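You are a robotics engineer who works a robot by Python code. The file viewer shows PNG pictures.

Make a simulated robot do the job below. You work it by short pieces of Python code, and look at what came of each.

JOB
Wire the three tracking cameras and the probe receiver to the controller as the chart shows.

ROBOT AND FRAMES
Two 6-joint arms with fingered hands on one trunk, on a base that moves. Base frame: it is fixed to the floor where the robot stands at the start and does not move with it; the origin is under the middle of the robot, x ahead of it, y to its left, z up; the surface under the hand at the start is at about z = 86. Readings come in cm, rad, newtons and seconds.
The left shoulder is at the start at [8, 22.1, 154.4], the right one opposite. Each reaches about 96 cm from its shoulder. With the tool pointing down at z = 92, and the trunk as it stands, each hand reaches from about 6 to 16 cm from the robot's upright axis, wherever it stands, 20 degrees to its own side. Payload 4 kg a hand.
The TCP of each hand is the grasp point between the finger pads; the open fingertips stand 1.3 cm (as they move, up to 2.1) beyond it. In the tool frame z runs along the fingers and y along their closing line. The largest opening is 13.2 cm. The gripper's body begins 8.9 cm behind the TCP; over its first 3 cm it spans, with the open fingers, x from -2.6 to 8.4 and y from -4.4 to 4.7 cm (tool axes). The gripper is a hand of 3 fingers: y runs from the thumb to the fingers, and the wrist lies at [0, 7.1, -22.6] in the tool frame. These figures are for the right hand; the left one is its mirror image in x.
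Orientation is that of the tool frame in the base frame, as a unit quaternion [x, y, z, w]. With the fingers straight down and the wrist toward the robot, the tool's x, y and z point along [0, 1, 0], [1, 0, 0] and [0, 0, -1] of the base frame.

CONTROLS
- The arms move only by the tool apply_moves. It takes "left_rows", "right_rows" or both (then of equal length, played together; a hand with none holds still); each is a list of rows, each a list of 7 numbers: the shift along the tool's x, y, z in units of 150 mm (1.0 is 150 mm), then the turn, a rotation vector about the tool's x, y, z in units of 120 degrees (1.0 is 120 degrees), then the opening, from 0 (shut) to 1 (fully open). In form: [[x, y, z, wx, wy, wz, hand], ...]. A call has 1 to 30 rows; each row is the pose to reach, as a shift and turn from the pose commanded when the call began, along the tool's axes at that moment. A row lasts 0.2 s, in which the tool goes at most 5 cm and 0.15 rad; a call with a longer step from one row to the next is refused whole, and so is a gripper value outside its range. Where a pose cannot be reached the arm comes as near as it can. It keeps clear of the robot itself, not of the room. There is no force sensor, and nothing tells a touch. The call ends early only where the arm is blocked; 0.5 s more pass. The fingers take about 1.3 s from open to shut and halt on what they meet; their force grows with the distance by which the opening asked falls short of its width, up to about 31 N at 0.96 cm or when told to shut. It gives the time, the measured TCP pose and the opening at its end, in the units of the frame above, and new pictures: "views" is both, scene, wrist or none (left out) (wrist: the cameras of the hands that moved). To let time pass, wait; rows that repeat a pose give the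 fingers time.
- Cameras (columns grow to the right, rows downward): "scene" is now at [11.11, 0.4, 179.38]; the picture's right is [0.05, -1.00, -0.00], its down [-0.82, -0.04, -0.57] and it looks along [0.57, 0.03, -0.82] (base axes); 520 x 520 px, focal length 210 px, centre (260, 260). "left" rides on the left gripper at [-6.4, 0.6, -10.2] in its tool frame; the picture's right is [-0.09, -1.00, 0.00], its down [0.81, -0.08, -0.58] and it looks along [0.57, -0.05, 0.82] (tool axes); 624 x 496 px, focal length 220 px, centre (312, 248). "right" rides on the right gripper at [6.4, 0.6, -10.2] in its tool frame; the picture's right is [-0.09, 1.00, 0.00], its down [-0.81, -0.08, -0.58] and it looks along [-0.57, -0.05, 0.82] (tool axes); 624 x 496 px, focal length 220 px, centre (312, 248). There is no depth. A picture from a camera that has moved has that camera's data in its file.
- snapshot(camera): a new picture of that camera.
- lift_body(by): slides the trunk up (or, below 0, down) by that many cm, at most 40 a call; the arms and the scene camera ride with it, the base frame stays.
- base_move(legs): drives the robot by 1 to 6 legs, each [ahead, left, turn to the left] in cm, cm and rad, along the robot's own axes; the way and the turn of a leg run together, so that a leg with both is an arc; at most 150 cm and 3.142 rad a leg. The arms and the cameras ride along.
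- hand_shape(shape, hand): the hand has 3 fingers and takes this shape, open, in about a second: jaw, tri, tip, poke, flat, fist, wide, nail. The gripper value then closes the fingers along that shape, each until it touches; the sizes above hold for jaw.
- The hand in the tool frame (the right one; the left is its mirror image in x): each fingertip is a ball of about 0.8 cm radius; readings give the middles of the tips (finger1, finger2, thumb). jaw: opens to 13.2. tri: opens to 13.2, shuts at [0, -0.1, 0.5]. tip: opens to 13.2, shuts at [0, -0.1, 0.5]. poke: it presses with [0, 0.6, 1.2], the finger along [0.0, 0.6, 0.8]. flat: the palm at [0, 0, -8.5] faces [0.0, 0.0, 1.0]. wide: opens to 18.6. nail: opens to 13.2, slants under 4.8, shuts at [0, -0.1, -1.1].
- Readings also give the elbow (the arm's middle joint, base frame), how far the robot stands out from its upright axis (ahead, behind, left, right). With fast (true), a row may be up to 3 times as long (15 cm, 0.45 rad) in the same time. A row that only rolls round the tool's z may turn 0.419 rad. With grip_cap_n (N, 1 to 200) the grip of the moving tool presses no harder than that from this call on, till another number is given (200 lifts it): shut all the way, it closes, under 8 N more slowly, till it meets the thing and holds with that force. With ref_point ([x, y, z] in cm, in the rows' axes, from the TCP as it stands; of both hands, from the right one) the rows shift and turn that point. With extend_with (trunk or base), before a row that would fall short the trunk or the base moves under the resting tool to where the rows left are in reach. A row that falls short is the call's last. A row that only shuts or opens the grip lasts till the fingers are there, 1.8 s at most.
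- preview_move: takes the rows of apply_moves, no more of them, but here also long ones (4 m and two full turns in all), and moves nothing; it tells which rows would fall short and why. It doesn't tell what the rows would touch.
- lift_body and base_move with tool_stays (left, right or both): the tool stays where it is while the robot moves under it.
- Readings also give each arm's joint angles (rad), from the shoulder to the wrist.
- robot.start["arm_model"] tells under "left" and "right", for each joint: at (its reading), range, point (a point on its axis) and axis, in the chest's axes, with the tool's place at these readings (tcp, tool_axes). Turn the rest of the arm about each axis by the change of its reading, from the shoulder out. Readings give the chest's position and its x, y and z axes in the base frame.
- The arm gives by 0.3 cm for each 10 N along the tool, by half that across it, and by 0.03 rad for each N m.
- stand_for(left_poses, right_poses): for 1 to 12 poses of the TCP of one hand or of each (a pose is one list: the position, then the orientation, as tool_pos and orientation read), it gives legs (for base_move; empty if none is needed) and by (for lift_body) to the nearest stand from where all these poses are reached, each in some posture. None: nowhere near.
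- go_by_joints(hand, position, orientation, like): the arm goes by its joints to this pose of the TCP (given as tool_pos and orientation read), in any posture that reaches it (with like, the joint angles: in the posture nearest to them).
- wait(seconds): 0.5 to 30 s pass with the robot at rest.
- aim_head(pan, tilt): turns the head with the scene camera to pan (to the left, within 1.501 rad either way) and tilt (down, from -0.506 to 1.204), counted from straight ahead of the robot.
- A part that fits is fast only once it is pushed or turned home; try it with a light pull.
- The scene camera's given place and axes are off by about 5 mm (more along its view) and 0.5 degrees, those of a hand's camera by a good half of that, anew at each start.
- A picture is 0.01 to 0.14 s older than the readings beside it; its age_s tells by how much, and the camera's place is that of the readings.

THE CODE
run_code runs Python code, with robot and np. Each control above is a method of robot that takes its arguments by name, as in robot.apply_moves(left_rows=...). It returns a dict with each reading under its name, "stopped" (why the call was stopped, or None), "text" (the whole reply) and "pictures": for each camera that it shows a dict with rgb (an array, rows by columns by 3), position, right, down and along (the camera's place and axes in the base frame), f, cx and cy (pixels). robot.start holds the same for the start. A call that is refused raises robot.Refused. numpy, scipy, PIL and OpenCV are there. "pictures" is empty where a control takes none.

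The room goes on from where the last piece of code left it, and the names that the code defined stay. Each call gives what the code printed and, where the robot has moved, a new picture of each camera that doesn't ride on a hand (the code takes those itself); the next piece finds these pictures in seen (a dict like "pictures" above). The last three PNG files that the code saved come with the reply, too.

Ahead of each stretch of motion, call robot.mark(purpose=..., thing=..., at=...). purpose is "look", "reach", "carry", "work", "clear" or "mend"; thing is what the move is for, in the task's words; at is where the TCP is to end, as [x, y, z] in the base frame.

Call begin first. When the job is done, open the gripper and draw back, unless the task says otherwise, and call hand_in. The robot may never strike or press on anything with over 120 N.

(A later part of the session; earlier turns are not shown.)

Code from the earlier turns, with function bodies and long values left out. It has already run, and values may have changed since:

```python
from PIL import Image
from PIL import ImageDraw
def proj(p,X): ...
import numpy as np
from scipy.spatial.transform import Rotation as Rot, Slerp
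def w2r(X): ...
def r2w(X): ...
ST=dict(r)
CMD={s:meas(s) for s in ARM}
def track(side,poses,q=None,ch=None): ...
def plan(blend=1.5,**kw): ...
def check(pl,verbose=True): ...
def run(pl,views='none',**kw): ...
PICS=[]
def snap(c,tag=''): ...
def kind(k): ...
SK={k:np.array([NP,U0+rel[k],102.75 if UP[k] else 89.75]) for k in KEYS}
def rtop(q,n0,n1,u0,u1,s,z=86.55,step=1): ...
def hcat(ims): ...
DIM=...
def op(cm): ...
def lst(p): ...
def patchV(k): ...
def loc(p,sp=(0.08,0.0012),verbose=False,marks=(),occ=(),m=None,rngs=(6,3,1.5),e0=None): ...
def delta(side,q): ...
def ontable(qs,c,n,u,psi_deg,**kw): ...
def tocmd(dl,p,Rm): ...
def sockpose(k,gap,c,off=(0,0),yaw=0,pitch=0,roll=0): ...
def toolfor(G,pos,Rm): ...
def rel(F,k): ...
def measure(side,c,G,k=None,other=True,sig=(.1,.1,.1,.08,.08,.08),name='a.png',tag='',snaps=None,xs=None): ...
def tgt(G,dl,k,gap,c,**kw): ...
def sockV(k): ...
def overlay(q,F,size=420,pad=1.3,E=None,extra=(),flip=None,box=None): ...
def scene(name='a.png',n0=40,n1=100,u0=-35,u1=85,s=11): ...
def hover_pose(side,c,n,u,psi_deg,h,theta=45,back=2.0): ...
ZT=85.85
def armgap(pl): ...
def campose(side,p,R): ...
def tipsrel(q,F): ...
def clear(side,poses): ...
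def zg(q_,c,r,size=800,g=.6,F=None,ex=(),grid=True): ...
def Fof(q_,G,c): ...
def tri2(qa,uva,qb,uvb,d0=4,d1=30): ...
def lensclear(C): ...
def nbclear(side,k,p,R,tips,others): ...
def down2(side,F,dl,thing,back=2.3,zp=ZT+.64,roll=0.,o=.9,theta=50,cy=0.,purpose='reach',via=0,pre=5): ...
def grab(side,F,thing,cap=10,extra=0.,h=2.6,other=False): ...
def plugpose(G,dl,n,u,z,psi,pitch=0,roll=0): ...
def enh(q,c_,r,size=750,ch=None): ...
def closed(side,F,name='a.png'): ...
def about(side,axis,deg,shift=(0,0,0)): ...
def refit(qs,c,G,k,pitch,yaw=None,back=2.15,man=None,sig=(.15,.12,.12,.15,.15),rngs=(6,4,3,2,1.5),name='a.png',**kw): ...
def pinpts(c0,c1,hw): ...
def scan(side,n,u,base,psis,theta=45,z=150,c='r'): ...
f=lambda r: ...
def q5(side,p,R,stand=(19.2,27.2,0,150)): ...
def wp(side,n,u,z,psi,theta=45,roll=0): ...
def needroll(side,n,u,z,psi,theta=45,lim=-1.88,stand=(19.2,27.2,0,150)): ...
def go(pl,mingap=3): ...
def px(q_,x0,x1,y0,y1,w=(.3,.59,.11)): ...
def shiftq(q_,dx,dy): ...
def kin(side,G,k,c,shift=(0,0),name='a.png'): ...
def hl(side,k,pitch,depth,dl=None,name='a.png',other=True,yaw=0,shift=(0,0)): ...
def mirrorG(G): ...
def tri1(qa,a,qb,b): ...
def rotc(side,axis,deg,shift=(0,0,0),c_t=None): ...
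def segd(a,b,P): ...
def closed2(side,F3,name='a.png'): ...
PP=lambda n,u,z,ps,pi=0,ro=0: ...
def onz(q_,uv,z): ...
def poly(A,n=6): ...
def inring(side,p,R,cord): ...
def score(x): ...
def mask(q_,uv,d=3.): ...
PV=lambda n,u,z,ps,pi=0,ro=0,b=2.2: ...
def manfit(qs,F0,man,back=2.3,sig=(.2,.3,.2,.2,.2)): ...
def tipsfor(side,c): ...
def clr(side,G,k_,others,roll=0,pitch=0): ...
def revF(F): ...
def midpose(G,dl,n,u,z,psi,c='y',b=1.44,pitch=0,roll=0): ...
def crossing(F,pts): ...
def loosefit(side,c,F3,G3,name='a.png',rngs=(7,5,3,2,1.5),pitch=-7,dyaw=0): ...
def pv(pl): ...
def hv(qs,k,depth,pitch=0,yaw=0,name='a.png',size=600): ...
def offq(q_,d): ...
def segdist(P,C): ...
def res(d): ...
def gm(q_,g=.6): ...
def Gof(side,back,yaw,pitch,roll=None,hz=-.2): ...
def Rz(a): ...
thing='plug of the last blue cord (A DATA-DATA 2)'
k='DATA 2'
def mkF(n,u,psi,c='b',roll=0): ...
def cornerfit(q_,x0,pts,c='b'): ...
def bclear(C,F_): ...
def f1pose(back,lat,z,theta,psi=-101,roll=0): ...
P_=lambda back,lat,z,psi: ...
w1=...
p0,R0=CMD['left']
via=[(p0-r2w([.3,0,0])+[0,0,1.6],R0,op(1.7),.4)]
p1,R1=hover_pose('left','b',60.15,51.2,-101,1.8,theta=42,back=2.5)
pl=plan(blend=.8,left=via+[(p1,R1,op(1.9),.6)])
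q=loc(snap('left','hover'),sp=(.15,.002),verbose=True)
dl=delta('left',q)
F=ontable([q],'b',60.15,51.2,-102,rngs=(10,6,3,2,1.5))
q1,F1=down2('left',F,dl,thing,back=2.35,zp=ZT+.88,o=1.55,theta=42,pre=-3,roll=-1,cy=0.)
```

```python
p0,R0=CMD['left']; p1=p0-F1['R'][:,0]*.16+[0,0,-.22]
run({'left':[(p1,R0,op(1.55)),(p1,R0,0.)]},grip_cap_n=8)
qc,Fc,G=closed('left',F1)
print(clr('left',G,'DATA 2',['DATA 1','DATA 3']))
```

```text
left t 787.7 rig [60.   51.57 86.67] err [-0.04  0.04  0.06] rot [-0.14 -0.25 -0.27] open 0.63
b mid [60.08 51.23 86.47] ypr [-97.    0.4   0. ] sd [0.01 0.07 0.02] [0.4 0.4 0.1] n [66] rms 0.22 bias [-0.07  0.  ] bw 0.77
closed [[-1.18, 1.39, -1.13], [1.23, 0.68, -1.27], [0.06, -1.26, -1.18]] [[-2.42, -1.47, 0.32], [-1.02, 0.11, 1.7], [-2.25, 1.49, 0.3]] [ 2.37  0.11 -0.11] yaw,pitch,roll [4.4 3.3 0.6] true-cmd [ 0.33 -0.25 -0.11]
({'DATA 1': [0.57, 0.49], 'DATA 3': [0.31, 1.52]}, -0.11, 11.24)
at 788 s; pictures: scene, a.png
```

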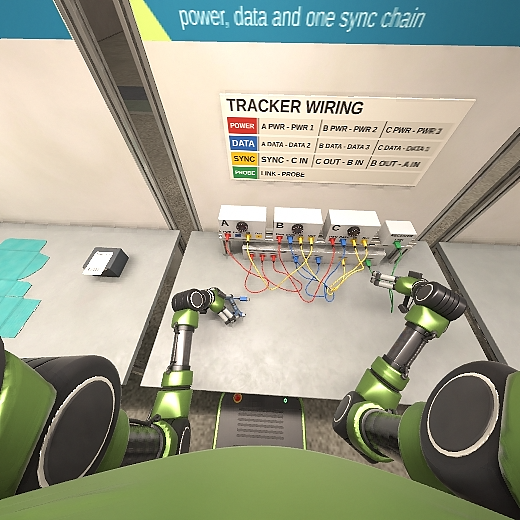

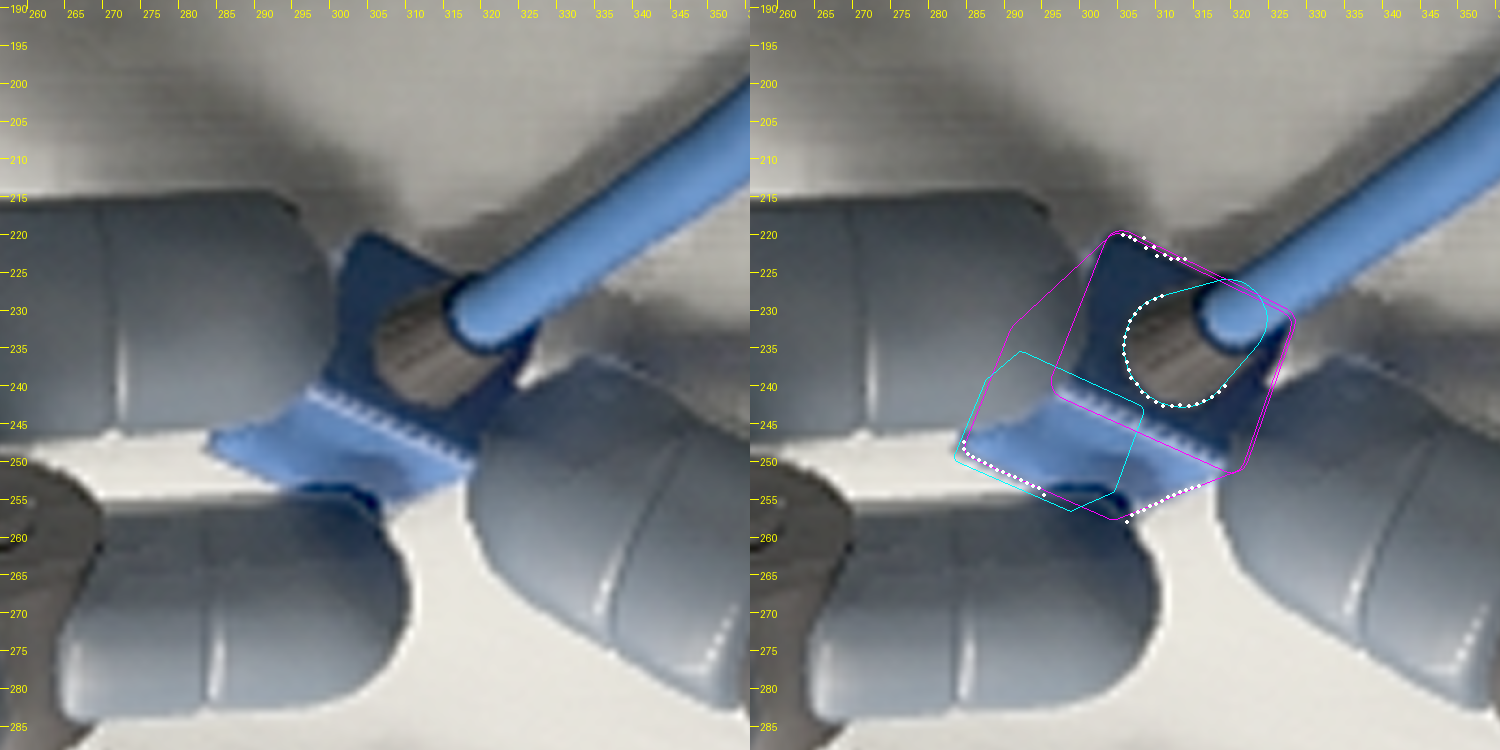

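```python
p0,R0=CMD['left']; c0=p0+R0@(G[0]-G[1][:,0]*2.33+G[1][:,2]*.28); ay=Fc['R'][:,1]
Rt=Rot.from_rotvec(-ay*np.radians(7)).as_matrix(); p1=c0+Rt@(p0-c0); R1=Rt@R0
print('cam z',w2r(campose('left',p0,R0)['position']).round(1),w2r(campose('left',p1,R1)['position']).round(1),track('left',[(p1,R1,0)]))
Rh_=Rot.from_rotvec(-ay*np.radians(3.5)).as_matrix()
run({'left':[(p0,R0,op(1.25)),(c0+Rh_@(p0-c0),Rh_@R0,op(1.25)),(p1,R1,op(1.25)),(p1,R1,op(1.25)),(p1,R1,0.)]},grip_cap_n=8)
qc,Fc,G=closed('left',Fc)
print(clr('left',G,'DATA 2',['DATA 1','DATA 3']))
```

```text
cam z [58.6 63.2 90.2] [58.6 63.6 88.9] [array([ 0.159, -0.23 ,  0.   ,  1.857,  0.666, -1.173, -2.879])]
left t 790.2 rig [60.02 51.51 86.64] err [-0.02  0.01 -0.08] rot [ 0.18 -0.11 -0.21] open 0.72
b mid [59.94 51.24 86.52] ypr [-94.2   0.4   0. ] sd [0.02 0.08 0.02] [0.7 0.4 0.1] n [65] rms 0.35 bias [0.01 0.  ] bw 0.78
closed [[-1.18, 1.39, -1.13], [1.14, 0.62, -1.26], [-0.05, -1.16, -1.35]] [[-2.52, -1.47, 0.25], [-1.29, 0.08, 1.69], [-2.39, 1.37, 0.31]] [ 2.36  0.21 -0.31] yaw,pitch,roll [ 7.  -3.4  0.9] true-cmd [ 0.15 -0.2  -0.13]
({'DATA 1': [0.32, 0.1], 'DATA 3': [0.26, 1.28]}, 0.3, 11.88)
at 790 s; pictures: scene, a.png
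```

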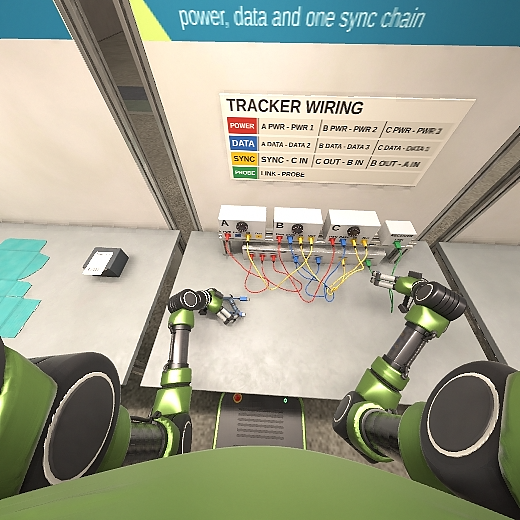

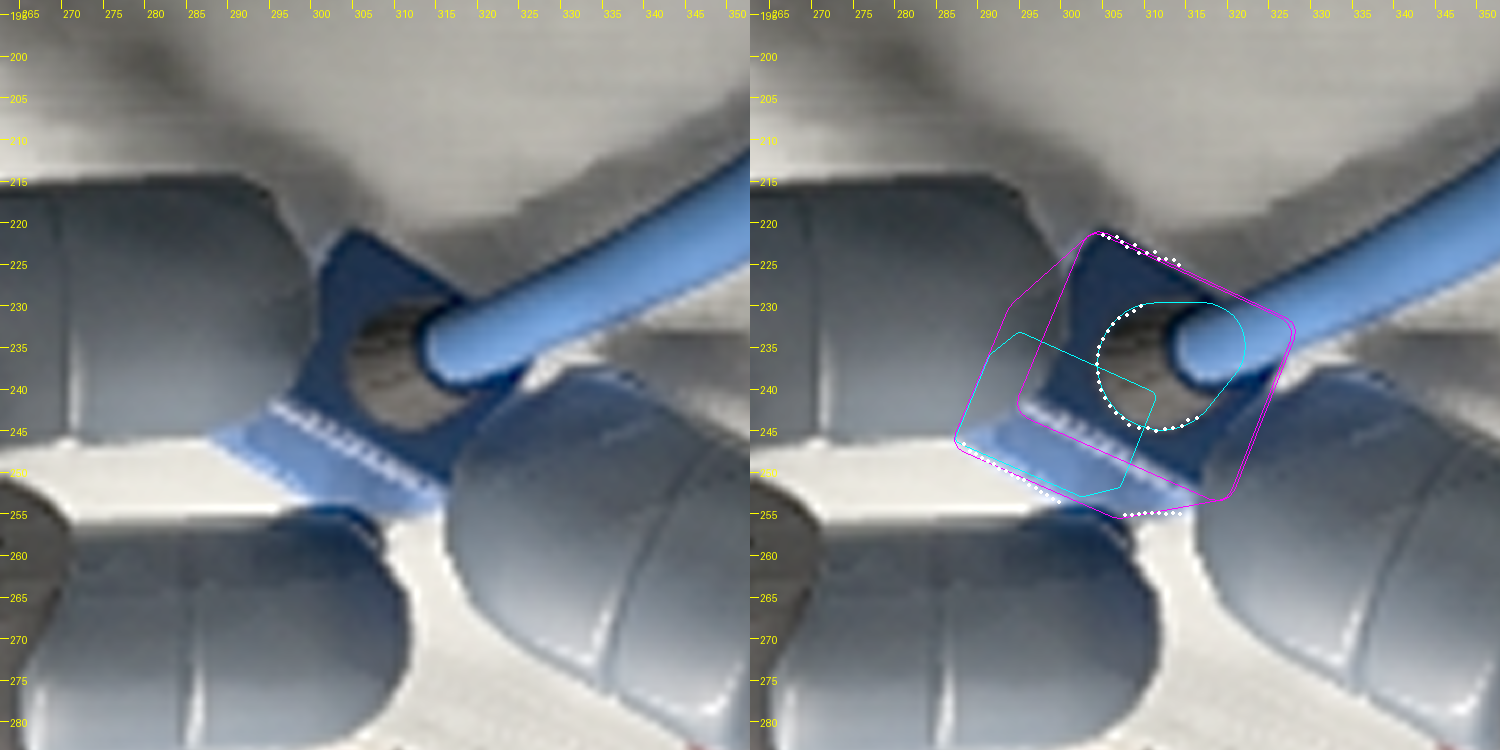

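```python
qs_=scene('a.png',55,92,2,52,22); qr=loc(snap('right'),sp=(.15,.002),verbose=True)
print(w2r(qs_['position']).round(1),w2r(qr['position']).round(1),proj(qr,np.array([r2w(SK[k])])))
ims=[zg(qs_,np.array([305,275]),45,900,g=.8),zg(qr,proj(qr,np.array([r2w([76,24,93])]))[0],90,900,g=.8)]
hcat(ims).save('b.png')
```

```text
loc right 665 18 pts 423 e [ 0.02  0.05 -0.03] [ 0.07 -0.03 -0.01] sd [0.021 0.017 0.028] bias -0.14 rms 0.33
[ 29.8  41.2 167.1] [ 58.5  -1.1 104.9] [[378.066 141.057]]
at 790 s; pictures: a.png, b.png
```

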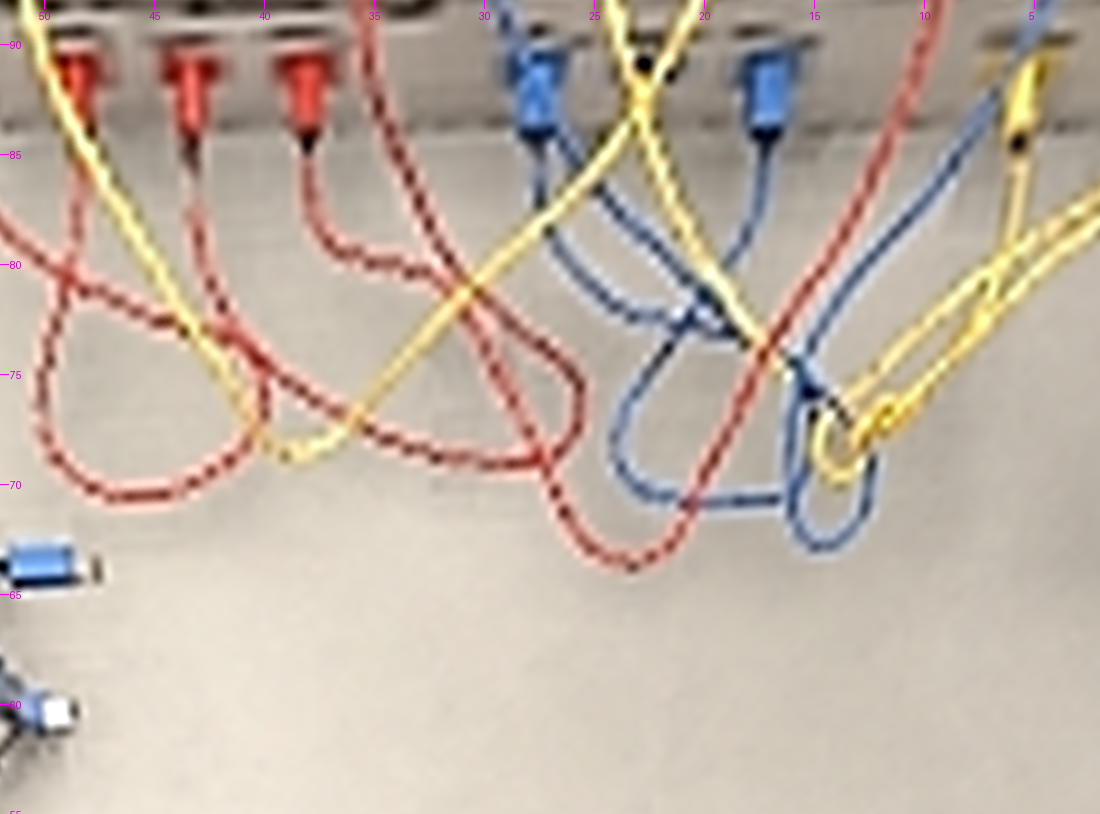

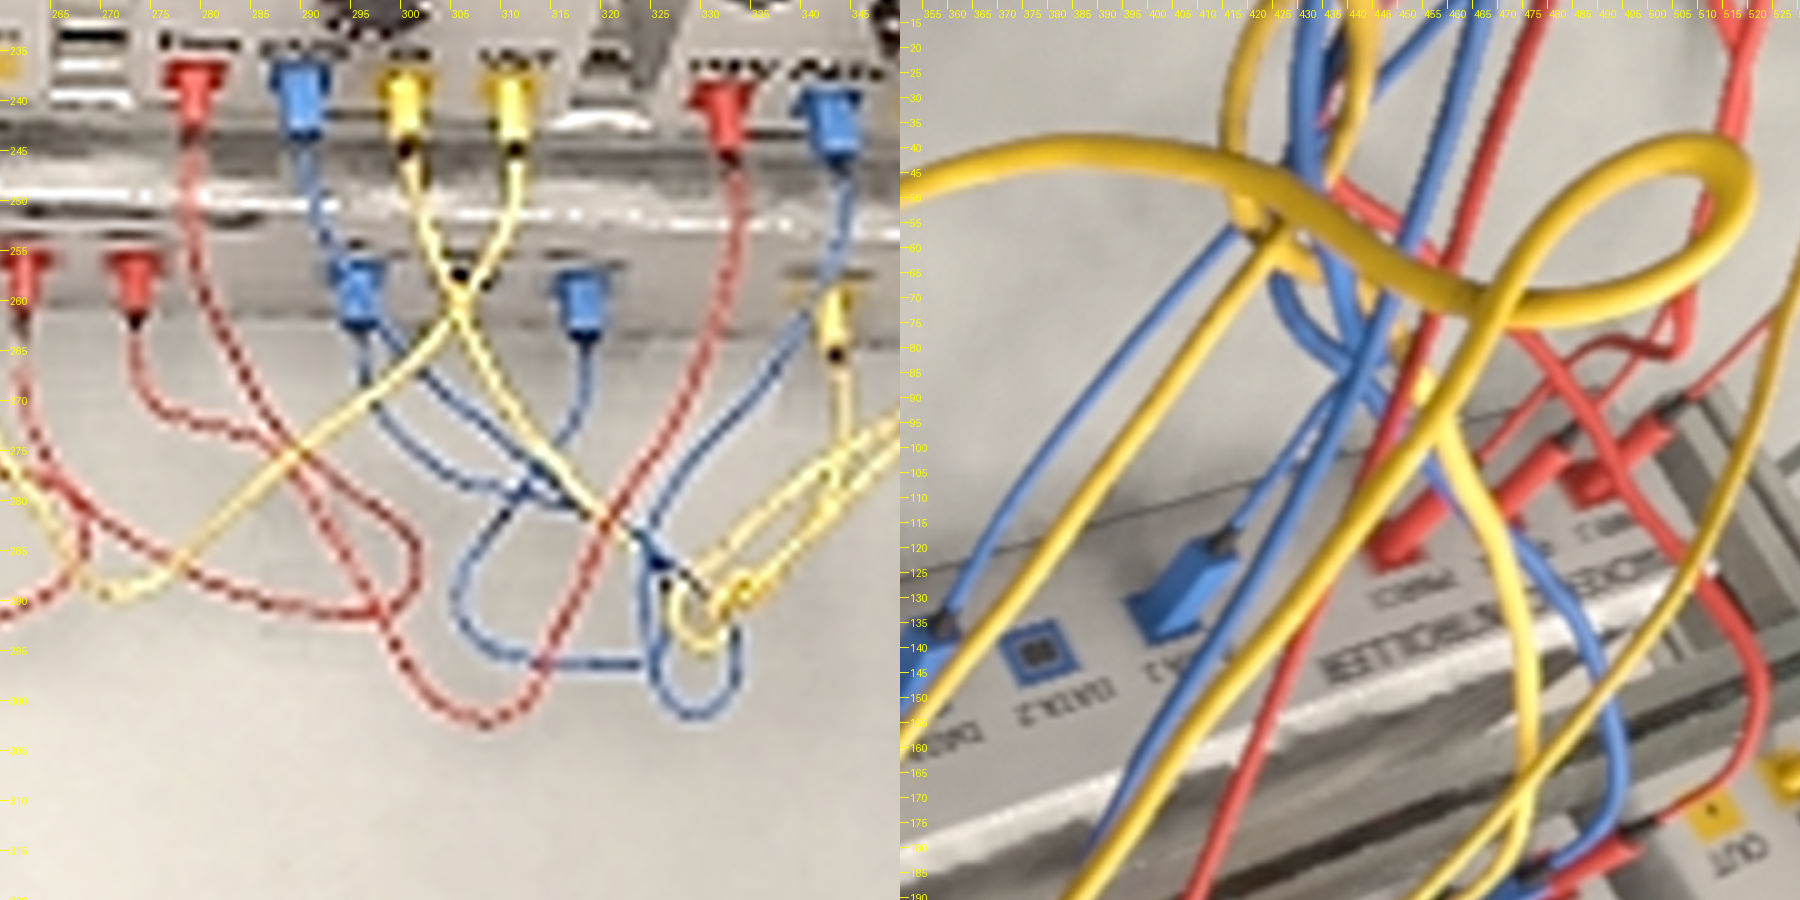

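```python
cords={'B DATA':([(292,254),(298,263),(305,270),(313,277),(320,283)],[(483,187),(492,170),(492,145),(480,118),(462,103),(447,92),(440,80),(436,62),(432,45),(431,15)]),
'B IN':([(303,255),(306,262),(311,271),(317,279),(323,284)],[(465,190),(476,170),(477,150),(474,125),(462,100),(455,85),(447,72),(435,62),(422,57),(417,40),(420,15)]),
'B OUT':([(310,254),(305,262),(298,269),(290,275),(280,284)],[(455,190),(475,167),(495,142),(510,120),(520,95),(527,65)]),
'DATA 1':([(297,271),(302,277),(308,279),(316,280)],[(418,115),(428,102),(437,91),(447,82),(452,70)]),
'DATA 3':([(318,270),(314,277),(308,284),(305,290),(310,296)],[(362,130),(370,110),(385,88),(402,68),(418,54),(440,30),(458,13)]),
'R3 to C':([(331,258),(327,272),(320,284),(315,295)],[(411,190),(425,155),(440,115),(452,85),(462,55),(470,30),(478,12)])}
for n_,(a_,b_) in cords.items():
    print(n_); print(tri2(qs_,a_,qr,b_,d0=60,d1=110).round(1))
```

```text
B DATA
[[ 79.7  31.5 101.1   0.1]
 [ 77.   28.9  99.    0.2]
 [ 74.9  26.   97.3   0.1]
 [ 73.8  22.4  94.3   0.1]
 [ 71.8  19.5  93.1   0.2]]
B IN
[[ 79.1  27.3 101.5   0.2]
 [ 77.   26.  100.    0.3]
 [ 74.3  23.8  97.8   0.3]
 [ 72.4  21.1  95.3   0.2]
 [ 70.8  18.7  94.3   0. ]]
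B OUT
[[ 79.3  24.7 102.1   0.2]
 [ 76.6  26.5 100.4   0.3]
 [ 74.5  29.   98.5   0.2]
 [ 73.5  31.7  95.4   0.3]
 [ 72.1  35.3  90.1  38.4]]
DATA 1
[[79.1 27.9 89.9  0.1]
 [75.5 26.1 90.9  0. ]
 [74.1 23.9 92.   0. ]
 [72.9 21.1 93.6  0.1]]
DATA 3
[[80.5 18.6 89.2  0. ]
 [77.4 20.4 88.2  0.1]
 [74.  23.2 87.9  0.1]
 [71.1 24.6 87.9  3.5]
 [68.8 22.6 87.3 42.7]]
R3 to C
[[ 78.5  16.5 101.2   6.6]
 [ 74.1  17.7  97.9   0.3]
 [ 70.8  19.9  94.2   0. ]
 [ 67.8  21.3  90.5  27.6]]
at 790 s; pictures: none, as the robot has not moved
```

```python
cords['B DATA']=(cords['B DATA'][0],[(483,187),(492,170),(492,145),(480,118),(462,103),(447,92),(435,83),(426,70),(424,60),(428,45)])
cords['DATA 1']=(cords['DATA 1'][0],[(418,115),(428,102),(437,91),(441,80),(436,62),(432,45),(431,15)])
C3={n_:tri2(qs_,a_,qr,b_,d0=60,d1=110) for n_,(a_,b_) in cords.items()}
for n_ in ('B DATA','DATA 1'): print(n_,C3[n_].round(1))
qh=PICS[660]; cen=proj(qh,np.array([r2w([74,24,93])]))[0]; r_=70; im=zg(qh,cen,r_,1000,g=.8); d=ImageDraw.Draw(im)
for (n_,X_),col in zip(C3.items(),[(0,255,255),(255,128,0),(255,255,255),(255,0,255),(0,255,0),(0,0,0)]):
    for uv in proj(qh,np.array([r2w(x[:3]) for x in X_ if x[3]<1])):
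        x,y=(uv-cen)*500/r_+500; d.ellipse([x-5,y-5,x+5,y+5],outline=col,width=2)
im.save('a.png')
```

```text
B DATA [[ 79.7  31.5 101.1   0.1]
 [ 77.   28.9  99.    0.2]
 [ 74.9  26.   97.3   0.1]
 [ 73.8  22.4  94.3   0.1]
 [ 72.4  19.2  92.1   0. ]]
DATA 1 [[79.1 27.9 89.9  0.1]
 [76.1 25.9 90.   0. ]
 [74.6 23.7 91.1  0.1]
 [73.1 21.  93.1  0.2]]
at 790 s; pictures: a.png
```

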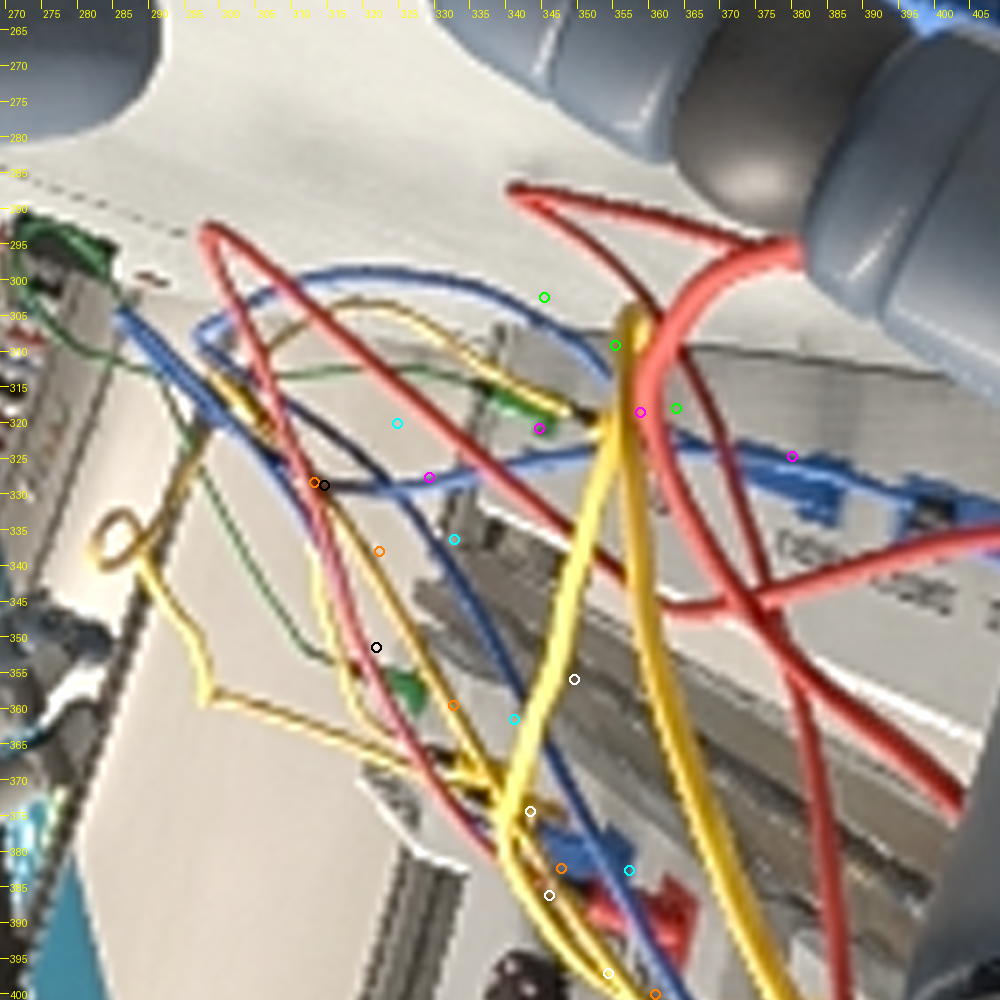

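```python
dl0=(r2w([.15,-.15,-.12]),delta('left',qc)[1]); p0,R0=CMD['left']
mp=lambda n,u,z,psi,**kw: midpose(G,dl0,n,u,z,psi,'b',b=2.4,**kw)
wA=[(p0+[0,0,1.2],R0,0.,.35),(*mp(58,47,ZT+4,-82),0.,.7),(*mp(58,38,ZT+5.5,-50),0.,.7),(*mp(61,30.5,93.5,-22),0.,.7),(*mp(64,28,94,-12),0.,.5)]
wB=[(*mp(72,26.3,93.3,-5),0.,.4),(*mp(77,25,92.5,-2),0.,.3),(*mp(79,23.6,90.4,0),0.,.3),(*tgt(G,dl0,k,3,'b'),0.,.25),(*tgt(G,dl0,k,-1.9,'b'),0.,.25)]
pl=plan(blend=1.5,left=wA+wB); print(check(pl),armgap(pl),len(pl['left']))
pl=plan(blend=1.5,left=wA); print(check(pl),armgap(pl),len(pl['left']),pv(pl))
pl2=plan(blend=1.5,left=[(a_,b_,c_,1) for a_,b_,c_,d_ in wA+wB]); print(len(pl2['left']),pv(pl2))
print([w2r(campose('left',p_,R_)['position']).round(1).tolist() for p_,R_,_,_ in wA+wB])
```

```text
left rows 36 min margin [0.83 0.72 0.43 2.05 0.16 0.13] max step 0.27 end q [-0.8   0.81  0.    0.49 -0.78 -1.46 -0.  ]
True 5.9 36
left rows 19 min margin [0.83 0.72 0.43 2.05 0.15 0.13] max step 0.26 end q [-1.03  0.12  0.    1.71 -0.82 -1.85 -0.37]
True 7.2 19 every row is in reach
18 every row is in reach
[[58.6, 63.6, 90.1], [54.3, 57.7, 92.3], [49.2, 45.2, 93.9], [49.9, 32.8, 96.0], [52.7, 28.4, 96.5], [60.8, 25.3, 95.8], [65.8, 23.5, 95.0], [67.9, 21.7, 92.9], [68.6, 21.3, 92.3], [73.5, 21.3, 92.3]]
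at 790 s; pictures: scene
```

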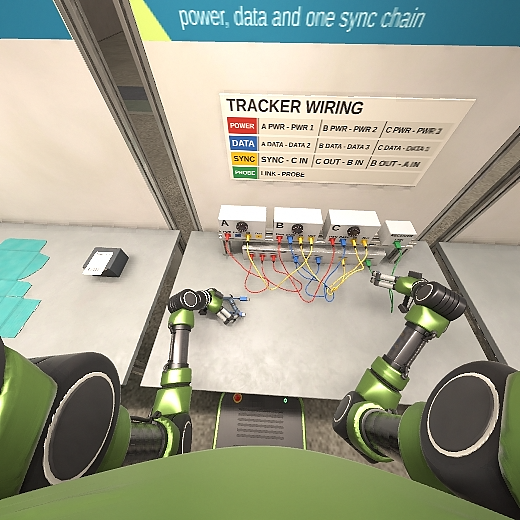

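```python
robot.mark(purpose='carry',thing=thing+' to DATA 2',at=lst(wA[-1][0]))
r=run(pl,grip_cap_n=10)
F,G2,dl,qs=measure('left','b',G,None,sig=(.12,.12,.12,.12,.15,.1))
hcat([Image.fromarray(q_['rgb']).resize((880,700)) for q_ in qs]).save('b.png')
q_=scene('c.png',35,92,5,80,13)
```

```text
left t 794.5 rig [64.87 28.16 94.07] err [ 0.02 -0.02 -0.12] rot [ 0.16 -0.12 -0.23] open 0.59
loc left 666 9 pts 272 e [ 0.14 -0.02 -0.1 ] [0.06 0.02 0.12] sd [0.028 0.028 0.039] bias 0.07 rms 0.18
loc right 667 18 pts 423 e [ 0.04  0.03 -0.02] [ 0.07 -0.    0.01] sd [0.02  0.016 0.027] bias -0.12 rms 0.32
b mid [64.8  27.78 93.93] ypr [-17.5   0.7   5.7] sd [0.1  0.02 0.02] [0.8 0.4 0.6] n [68, 0] rms 0.21 bias [0.01 0.  ] bw 0.76
front face from pinch [ 2.34 -0.03 -0.34] yaw,pitch,roll [ 1.5 -2.7  6.3]
true-cmd [ 0.01 -0.06 -0.14] [ 0.12 -0.17 -0.19] tips [[-1.25, 1.27, -1.06], [1.21, 0.51, -1.21], [0.0, -1.22, -1.31]]
at 794 s; pictures: scene, a.png, b.png, c.png
```

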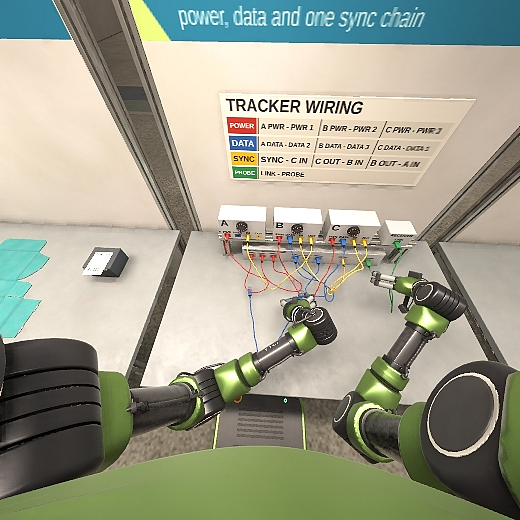

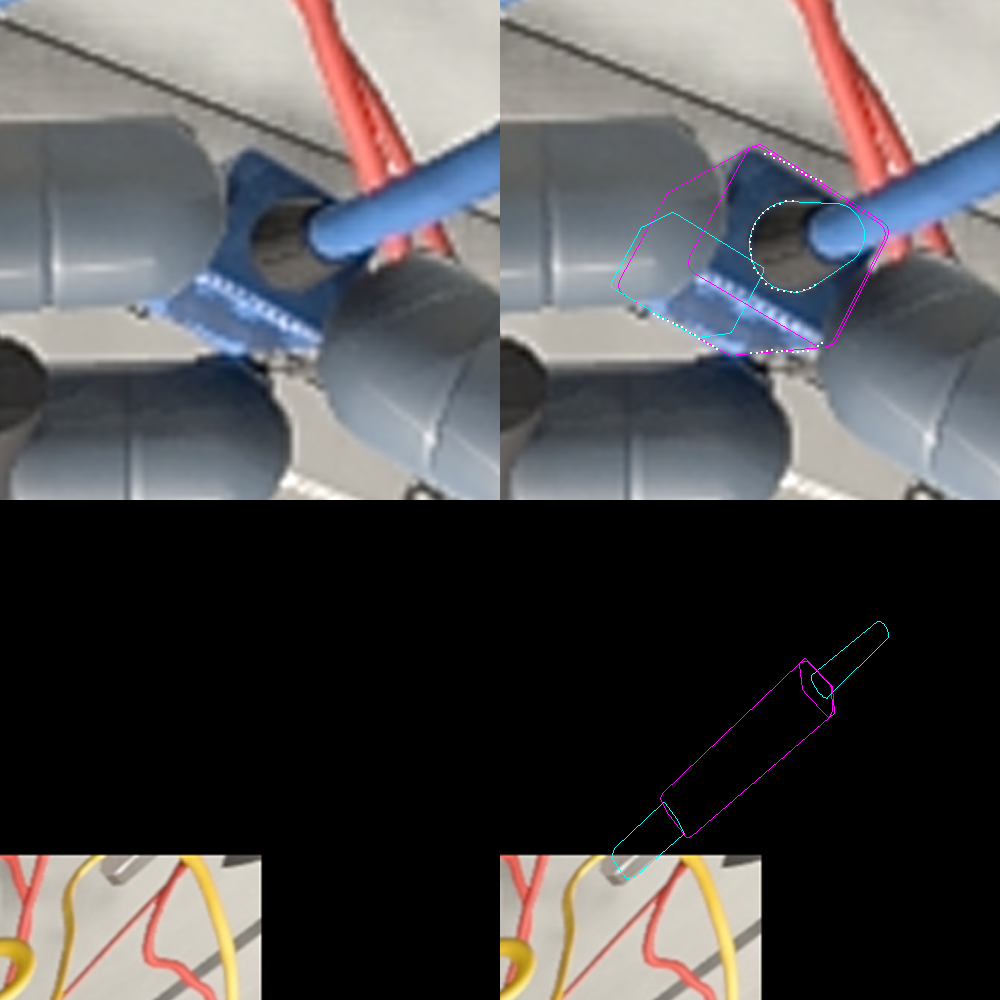

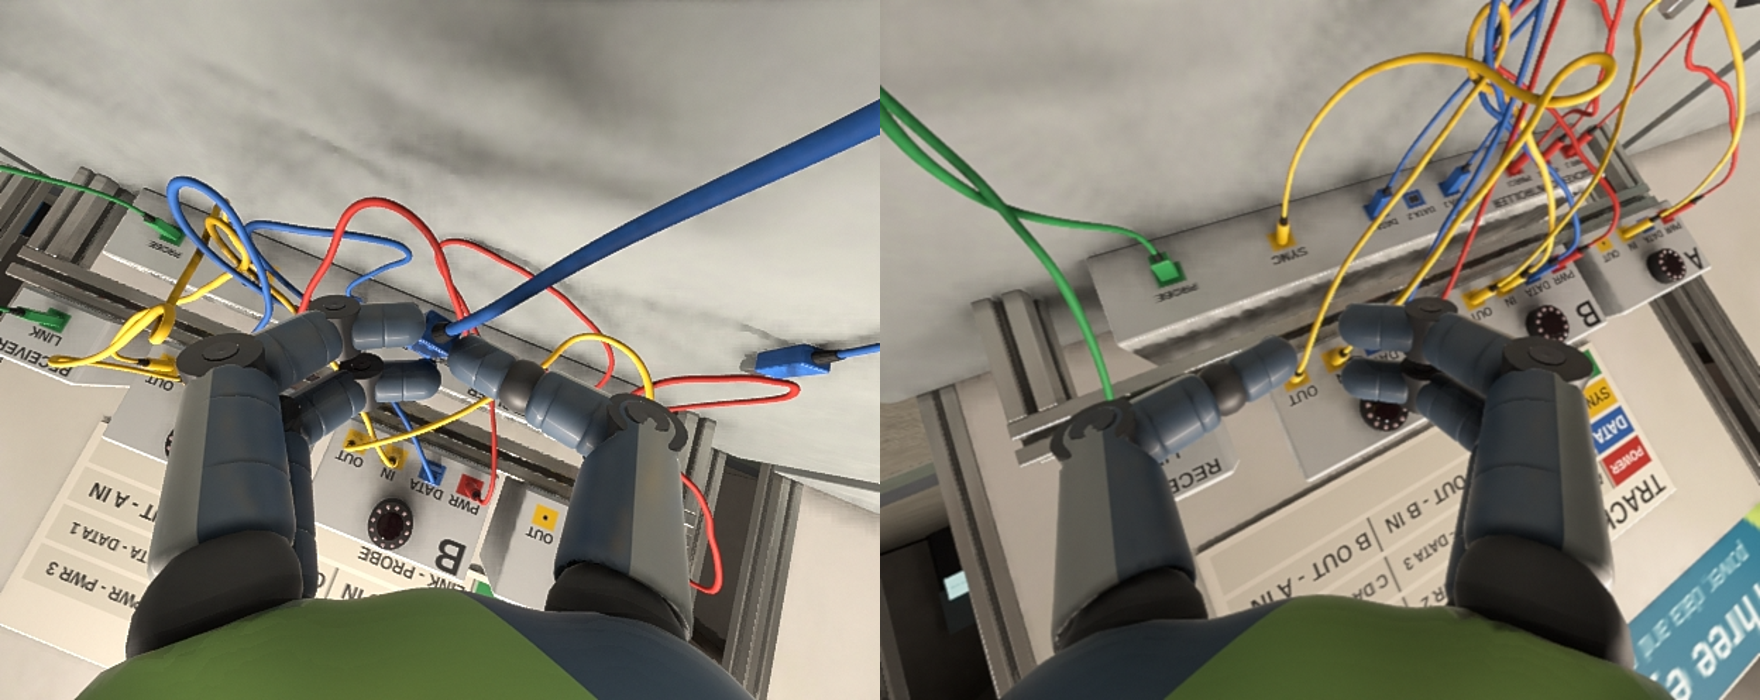

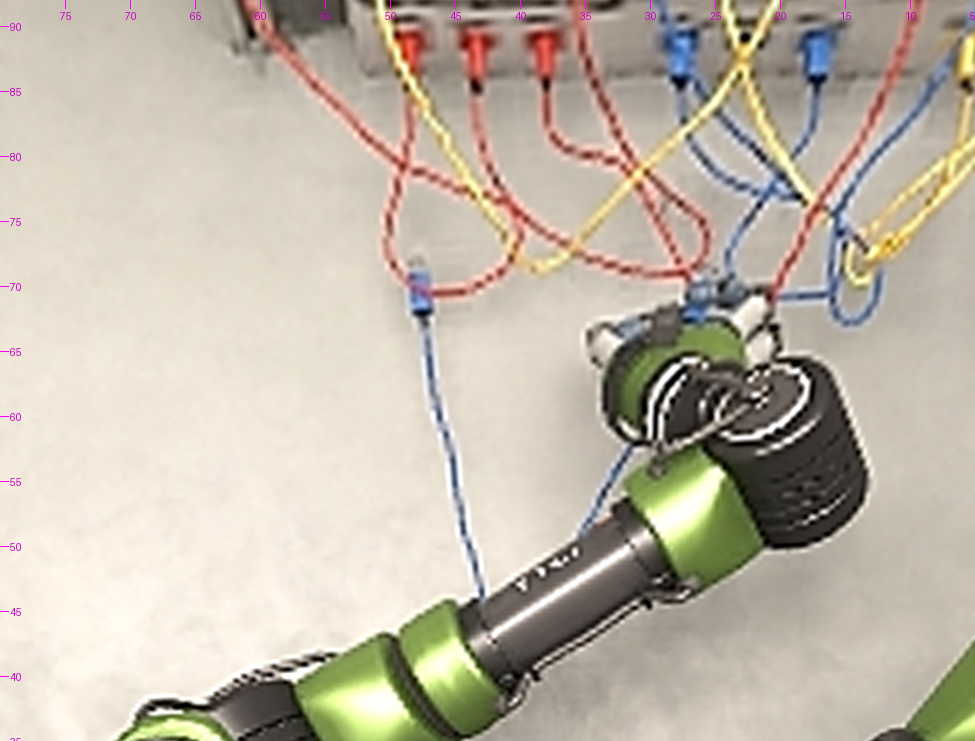

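```python
G=G2
def clr2(side,G,k_,others,gap=None):
    c=kind(k_); p,R=toolfor(G,*sockpose(k_,-DIM[c]['nl'] if gap is None else gap,c)); return nbclear(side,k_,p,R,np.array(ST[side+'_fingertips']),others)
print(clr2('left',G,k,['DATA 1','DATA 3']))
mp=lambda n,u,z,psi,**kw: midpose(G,dl,n,u,z,psi,'b',b=2.4,**kw)
wB=[(*mp(72,26.3,93.3,-7,roll=3),0.,.35),(*mp(76.5,25.2,92.7,-3,roll=2),0.,.25),(*mp(78.6,23.6,90.6,0),0.,.25),(*tgt(G,dl,k,3,'b'),0.,.2)]
pl=plan(blend=1.2,left=wB); print(check(pl),armgap(pl),len(pl['left']),pv(pl)); print(clear('left',pl['left'][::2]))
print(track('left',[(*tgt(G,dl,k,-1.9,'b'),0)]))
```

```text
({'DATA 1': [0.44, -0.04], 'DATA 3': [0.63, 1.79]}, 'panel', 0.14, 'lens', 11.33)
left rows 17 min margin [0.85 1.28 0.83 2.05 0.16 2.64] max step 0.07 end q [-0.84  0.62  0.    0.86 -0.68 -1.63  0.01]
True 6.3 17 every row is in reach
('max n', [66.6, 69.3, 72.1, 74.7, 76.6, 78.6, 80.0, 81.2, 82.1], 'min z', [7.39, 7.2, 7.01, 6.81, 6.55, 6.27, 5.18, 4.02, 3.36])
[array([-0.784,  0.811,  0.   ,  0.513, -0.69 , -1.475,  0.06 ])]
at 794 s; pictures: scene
```

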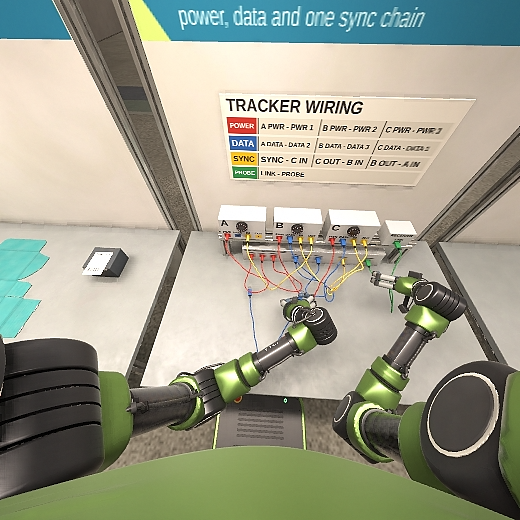

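```python
pl=plan(blend=1.2,left=wB[:2]); robot.mark(purpose='carry',thing=thing+' to DATA 2',at=lst(wB[-1][0])); r=go(pl)
ql=loc(snap('left'),sp=(.15,.002)); qr=loc(snap('right'),sp=(.15,.002))
Fk=Fof(ql,G,'b')
hcat([zg(ql,np.array([312,248]),150,900,g=.8,F=Fk),zg(qr,proj(qr,np.array([r2w([79,24,92])]))[0],70,900,g=.8,F=Fk)]).save('a.png')
```

```text
left rows 12 min margin [0.85 1.28 0.87 2.05 0.16 2.64] max step 0.05 end q [-0.86  0.47  0.    1.19 -0.72 -1.77 -0.15]
arm gap 7.6
left t 797.4 rig [77.44 25.44 92.92] err [-0.06 -0.12 -0.02] rot [ 0.08 -0.09  0.01] open 0.58
at 798 s; pictures: scene, a.png
```

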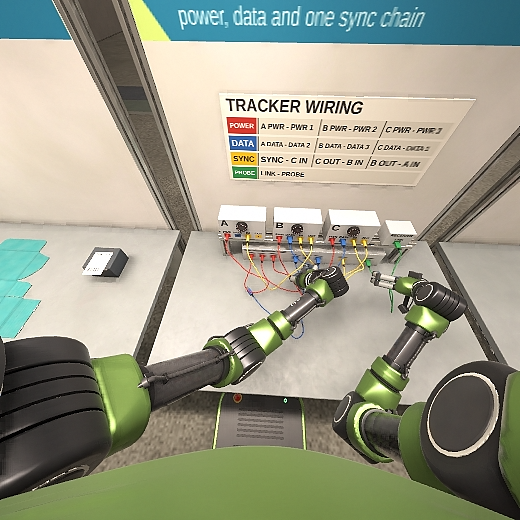

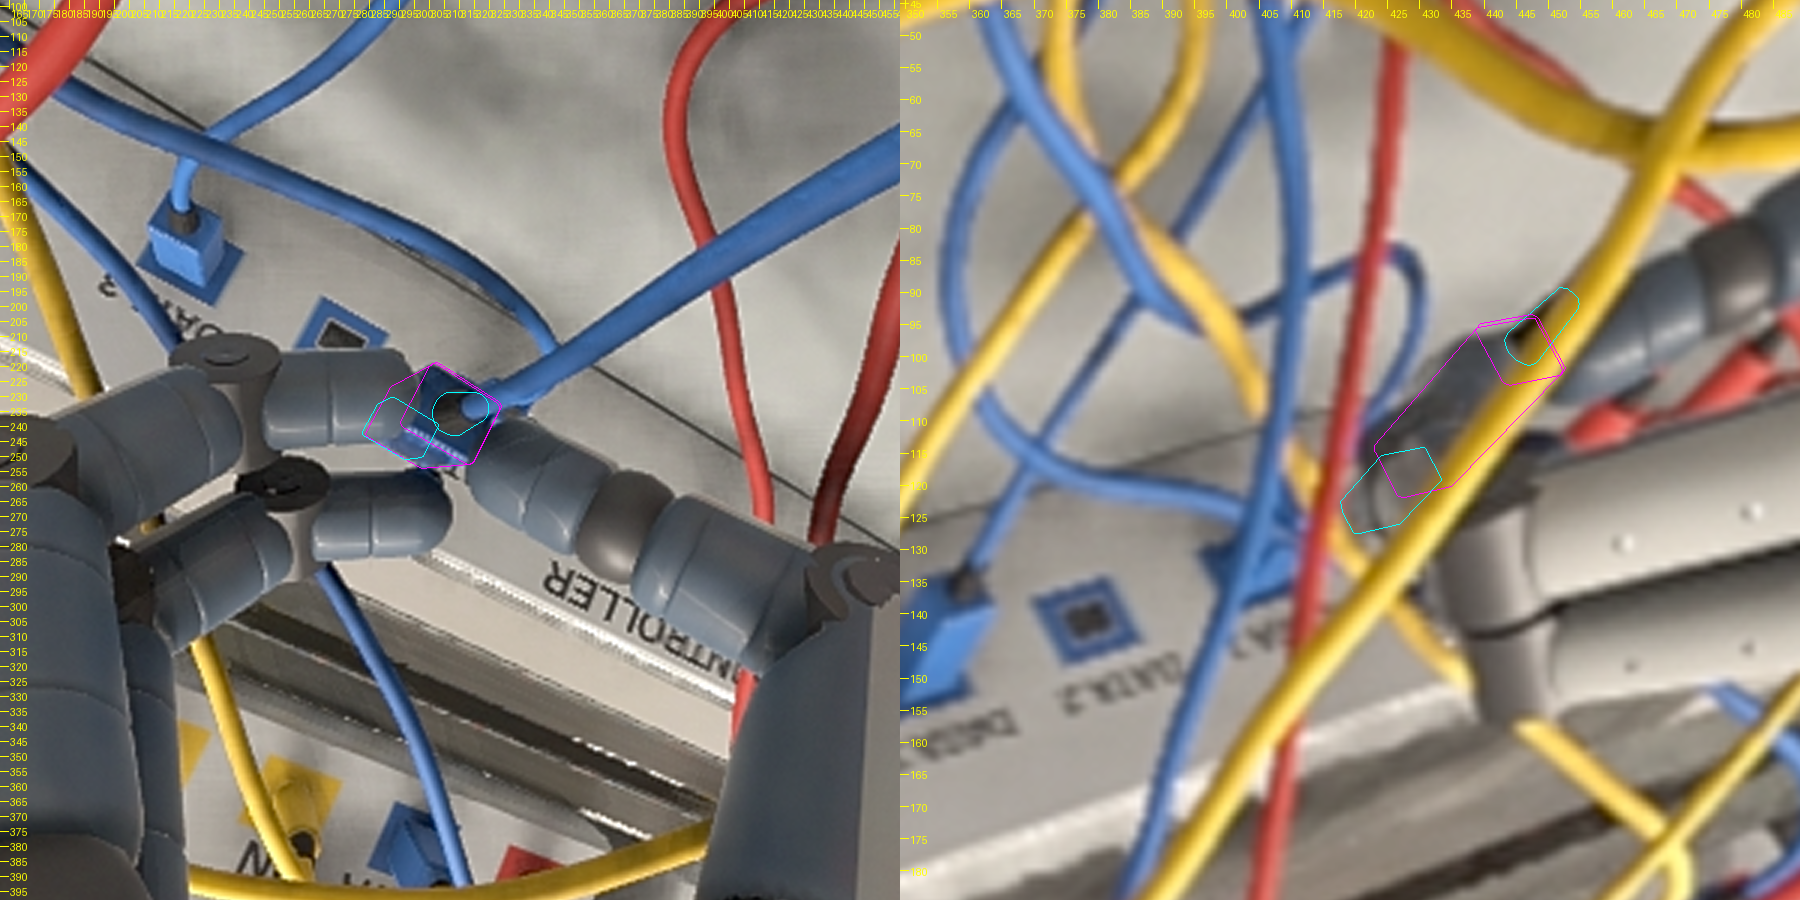

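```python
dl=delta('left',ql); mp=lambda n,u,z,psi,**kw: midpose(G,dl,n,u,z,psi,'b',b=2.4,**kw)
pl=plan(blend=1.0,left=[(*mp(77.8,23.7,90.4,0),0.,.25),(*tgt(G,dl,k,3,'b'),0.,.2)]); r=go(pl)
ql=loc(snap('left'),sp=(.15,.002)); qr=loc(snap('right'),sp=(.15,.002)); dl=delta('left',ql)
Fk=Fof(ql,G,'b'); print(*rel(Fk,k),w2r(dl[0]).round(2),ST['left_fingertips'])
hcat([zg(ql,np.array([312,248]),150,900,g=.8,F=Fk),zg(qr,proj(qr,np.array([r2w([82,24,91])]))[0],50,900,g=.8,F=Fk)]).save('a.png')
hcat([zg(ql,np.array([302,240]),32,900,g=.6),zg(ql,np.array([302,240]),32,900,g=.6,F=Fk,ex=[sockV(k),patchV(k)])]).save('b.png')
```

```text
left rows 7 min margin [1.   1.55 0.84 2.14 0.25 2.87] max step 0.06 end q [-0.84  0.61  0.    0.87 -0.68 -1.63  0.  ]
arm gap 6.5
left t 799.4 rig [80.75 23.64 89.93] err [ 0.06 -0.09  0.05] rot [ 0.08 -0.1  -0.3 ] open 0.58
tip-socket [-3.01 -0.    0.06] ypr [-0.3 -0.1  0.1] [ 0.02 -0.12  0.01] [[-1.25, 1.27, -1.06], [1.21, 0.51, -1.21], [0.0, -1.22, -1.31]]
at 799 s; pictures: scene, a.png, b.png
```

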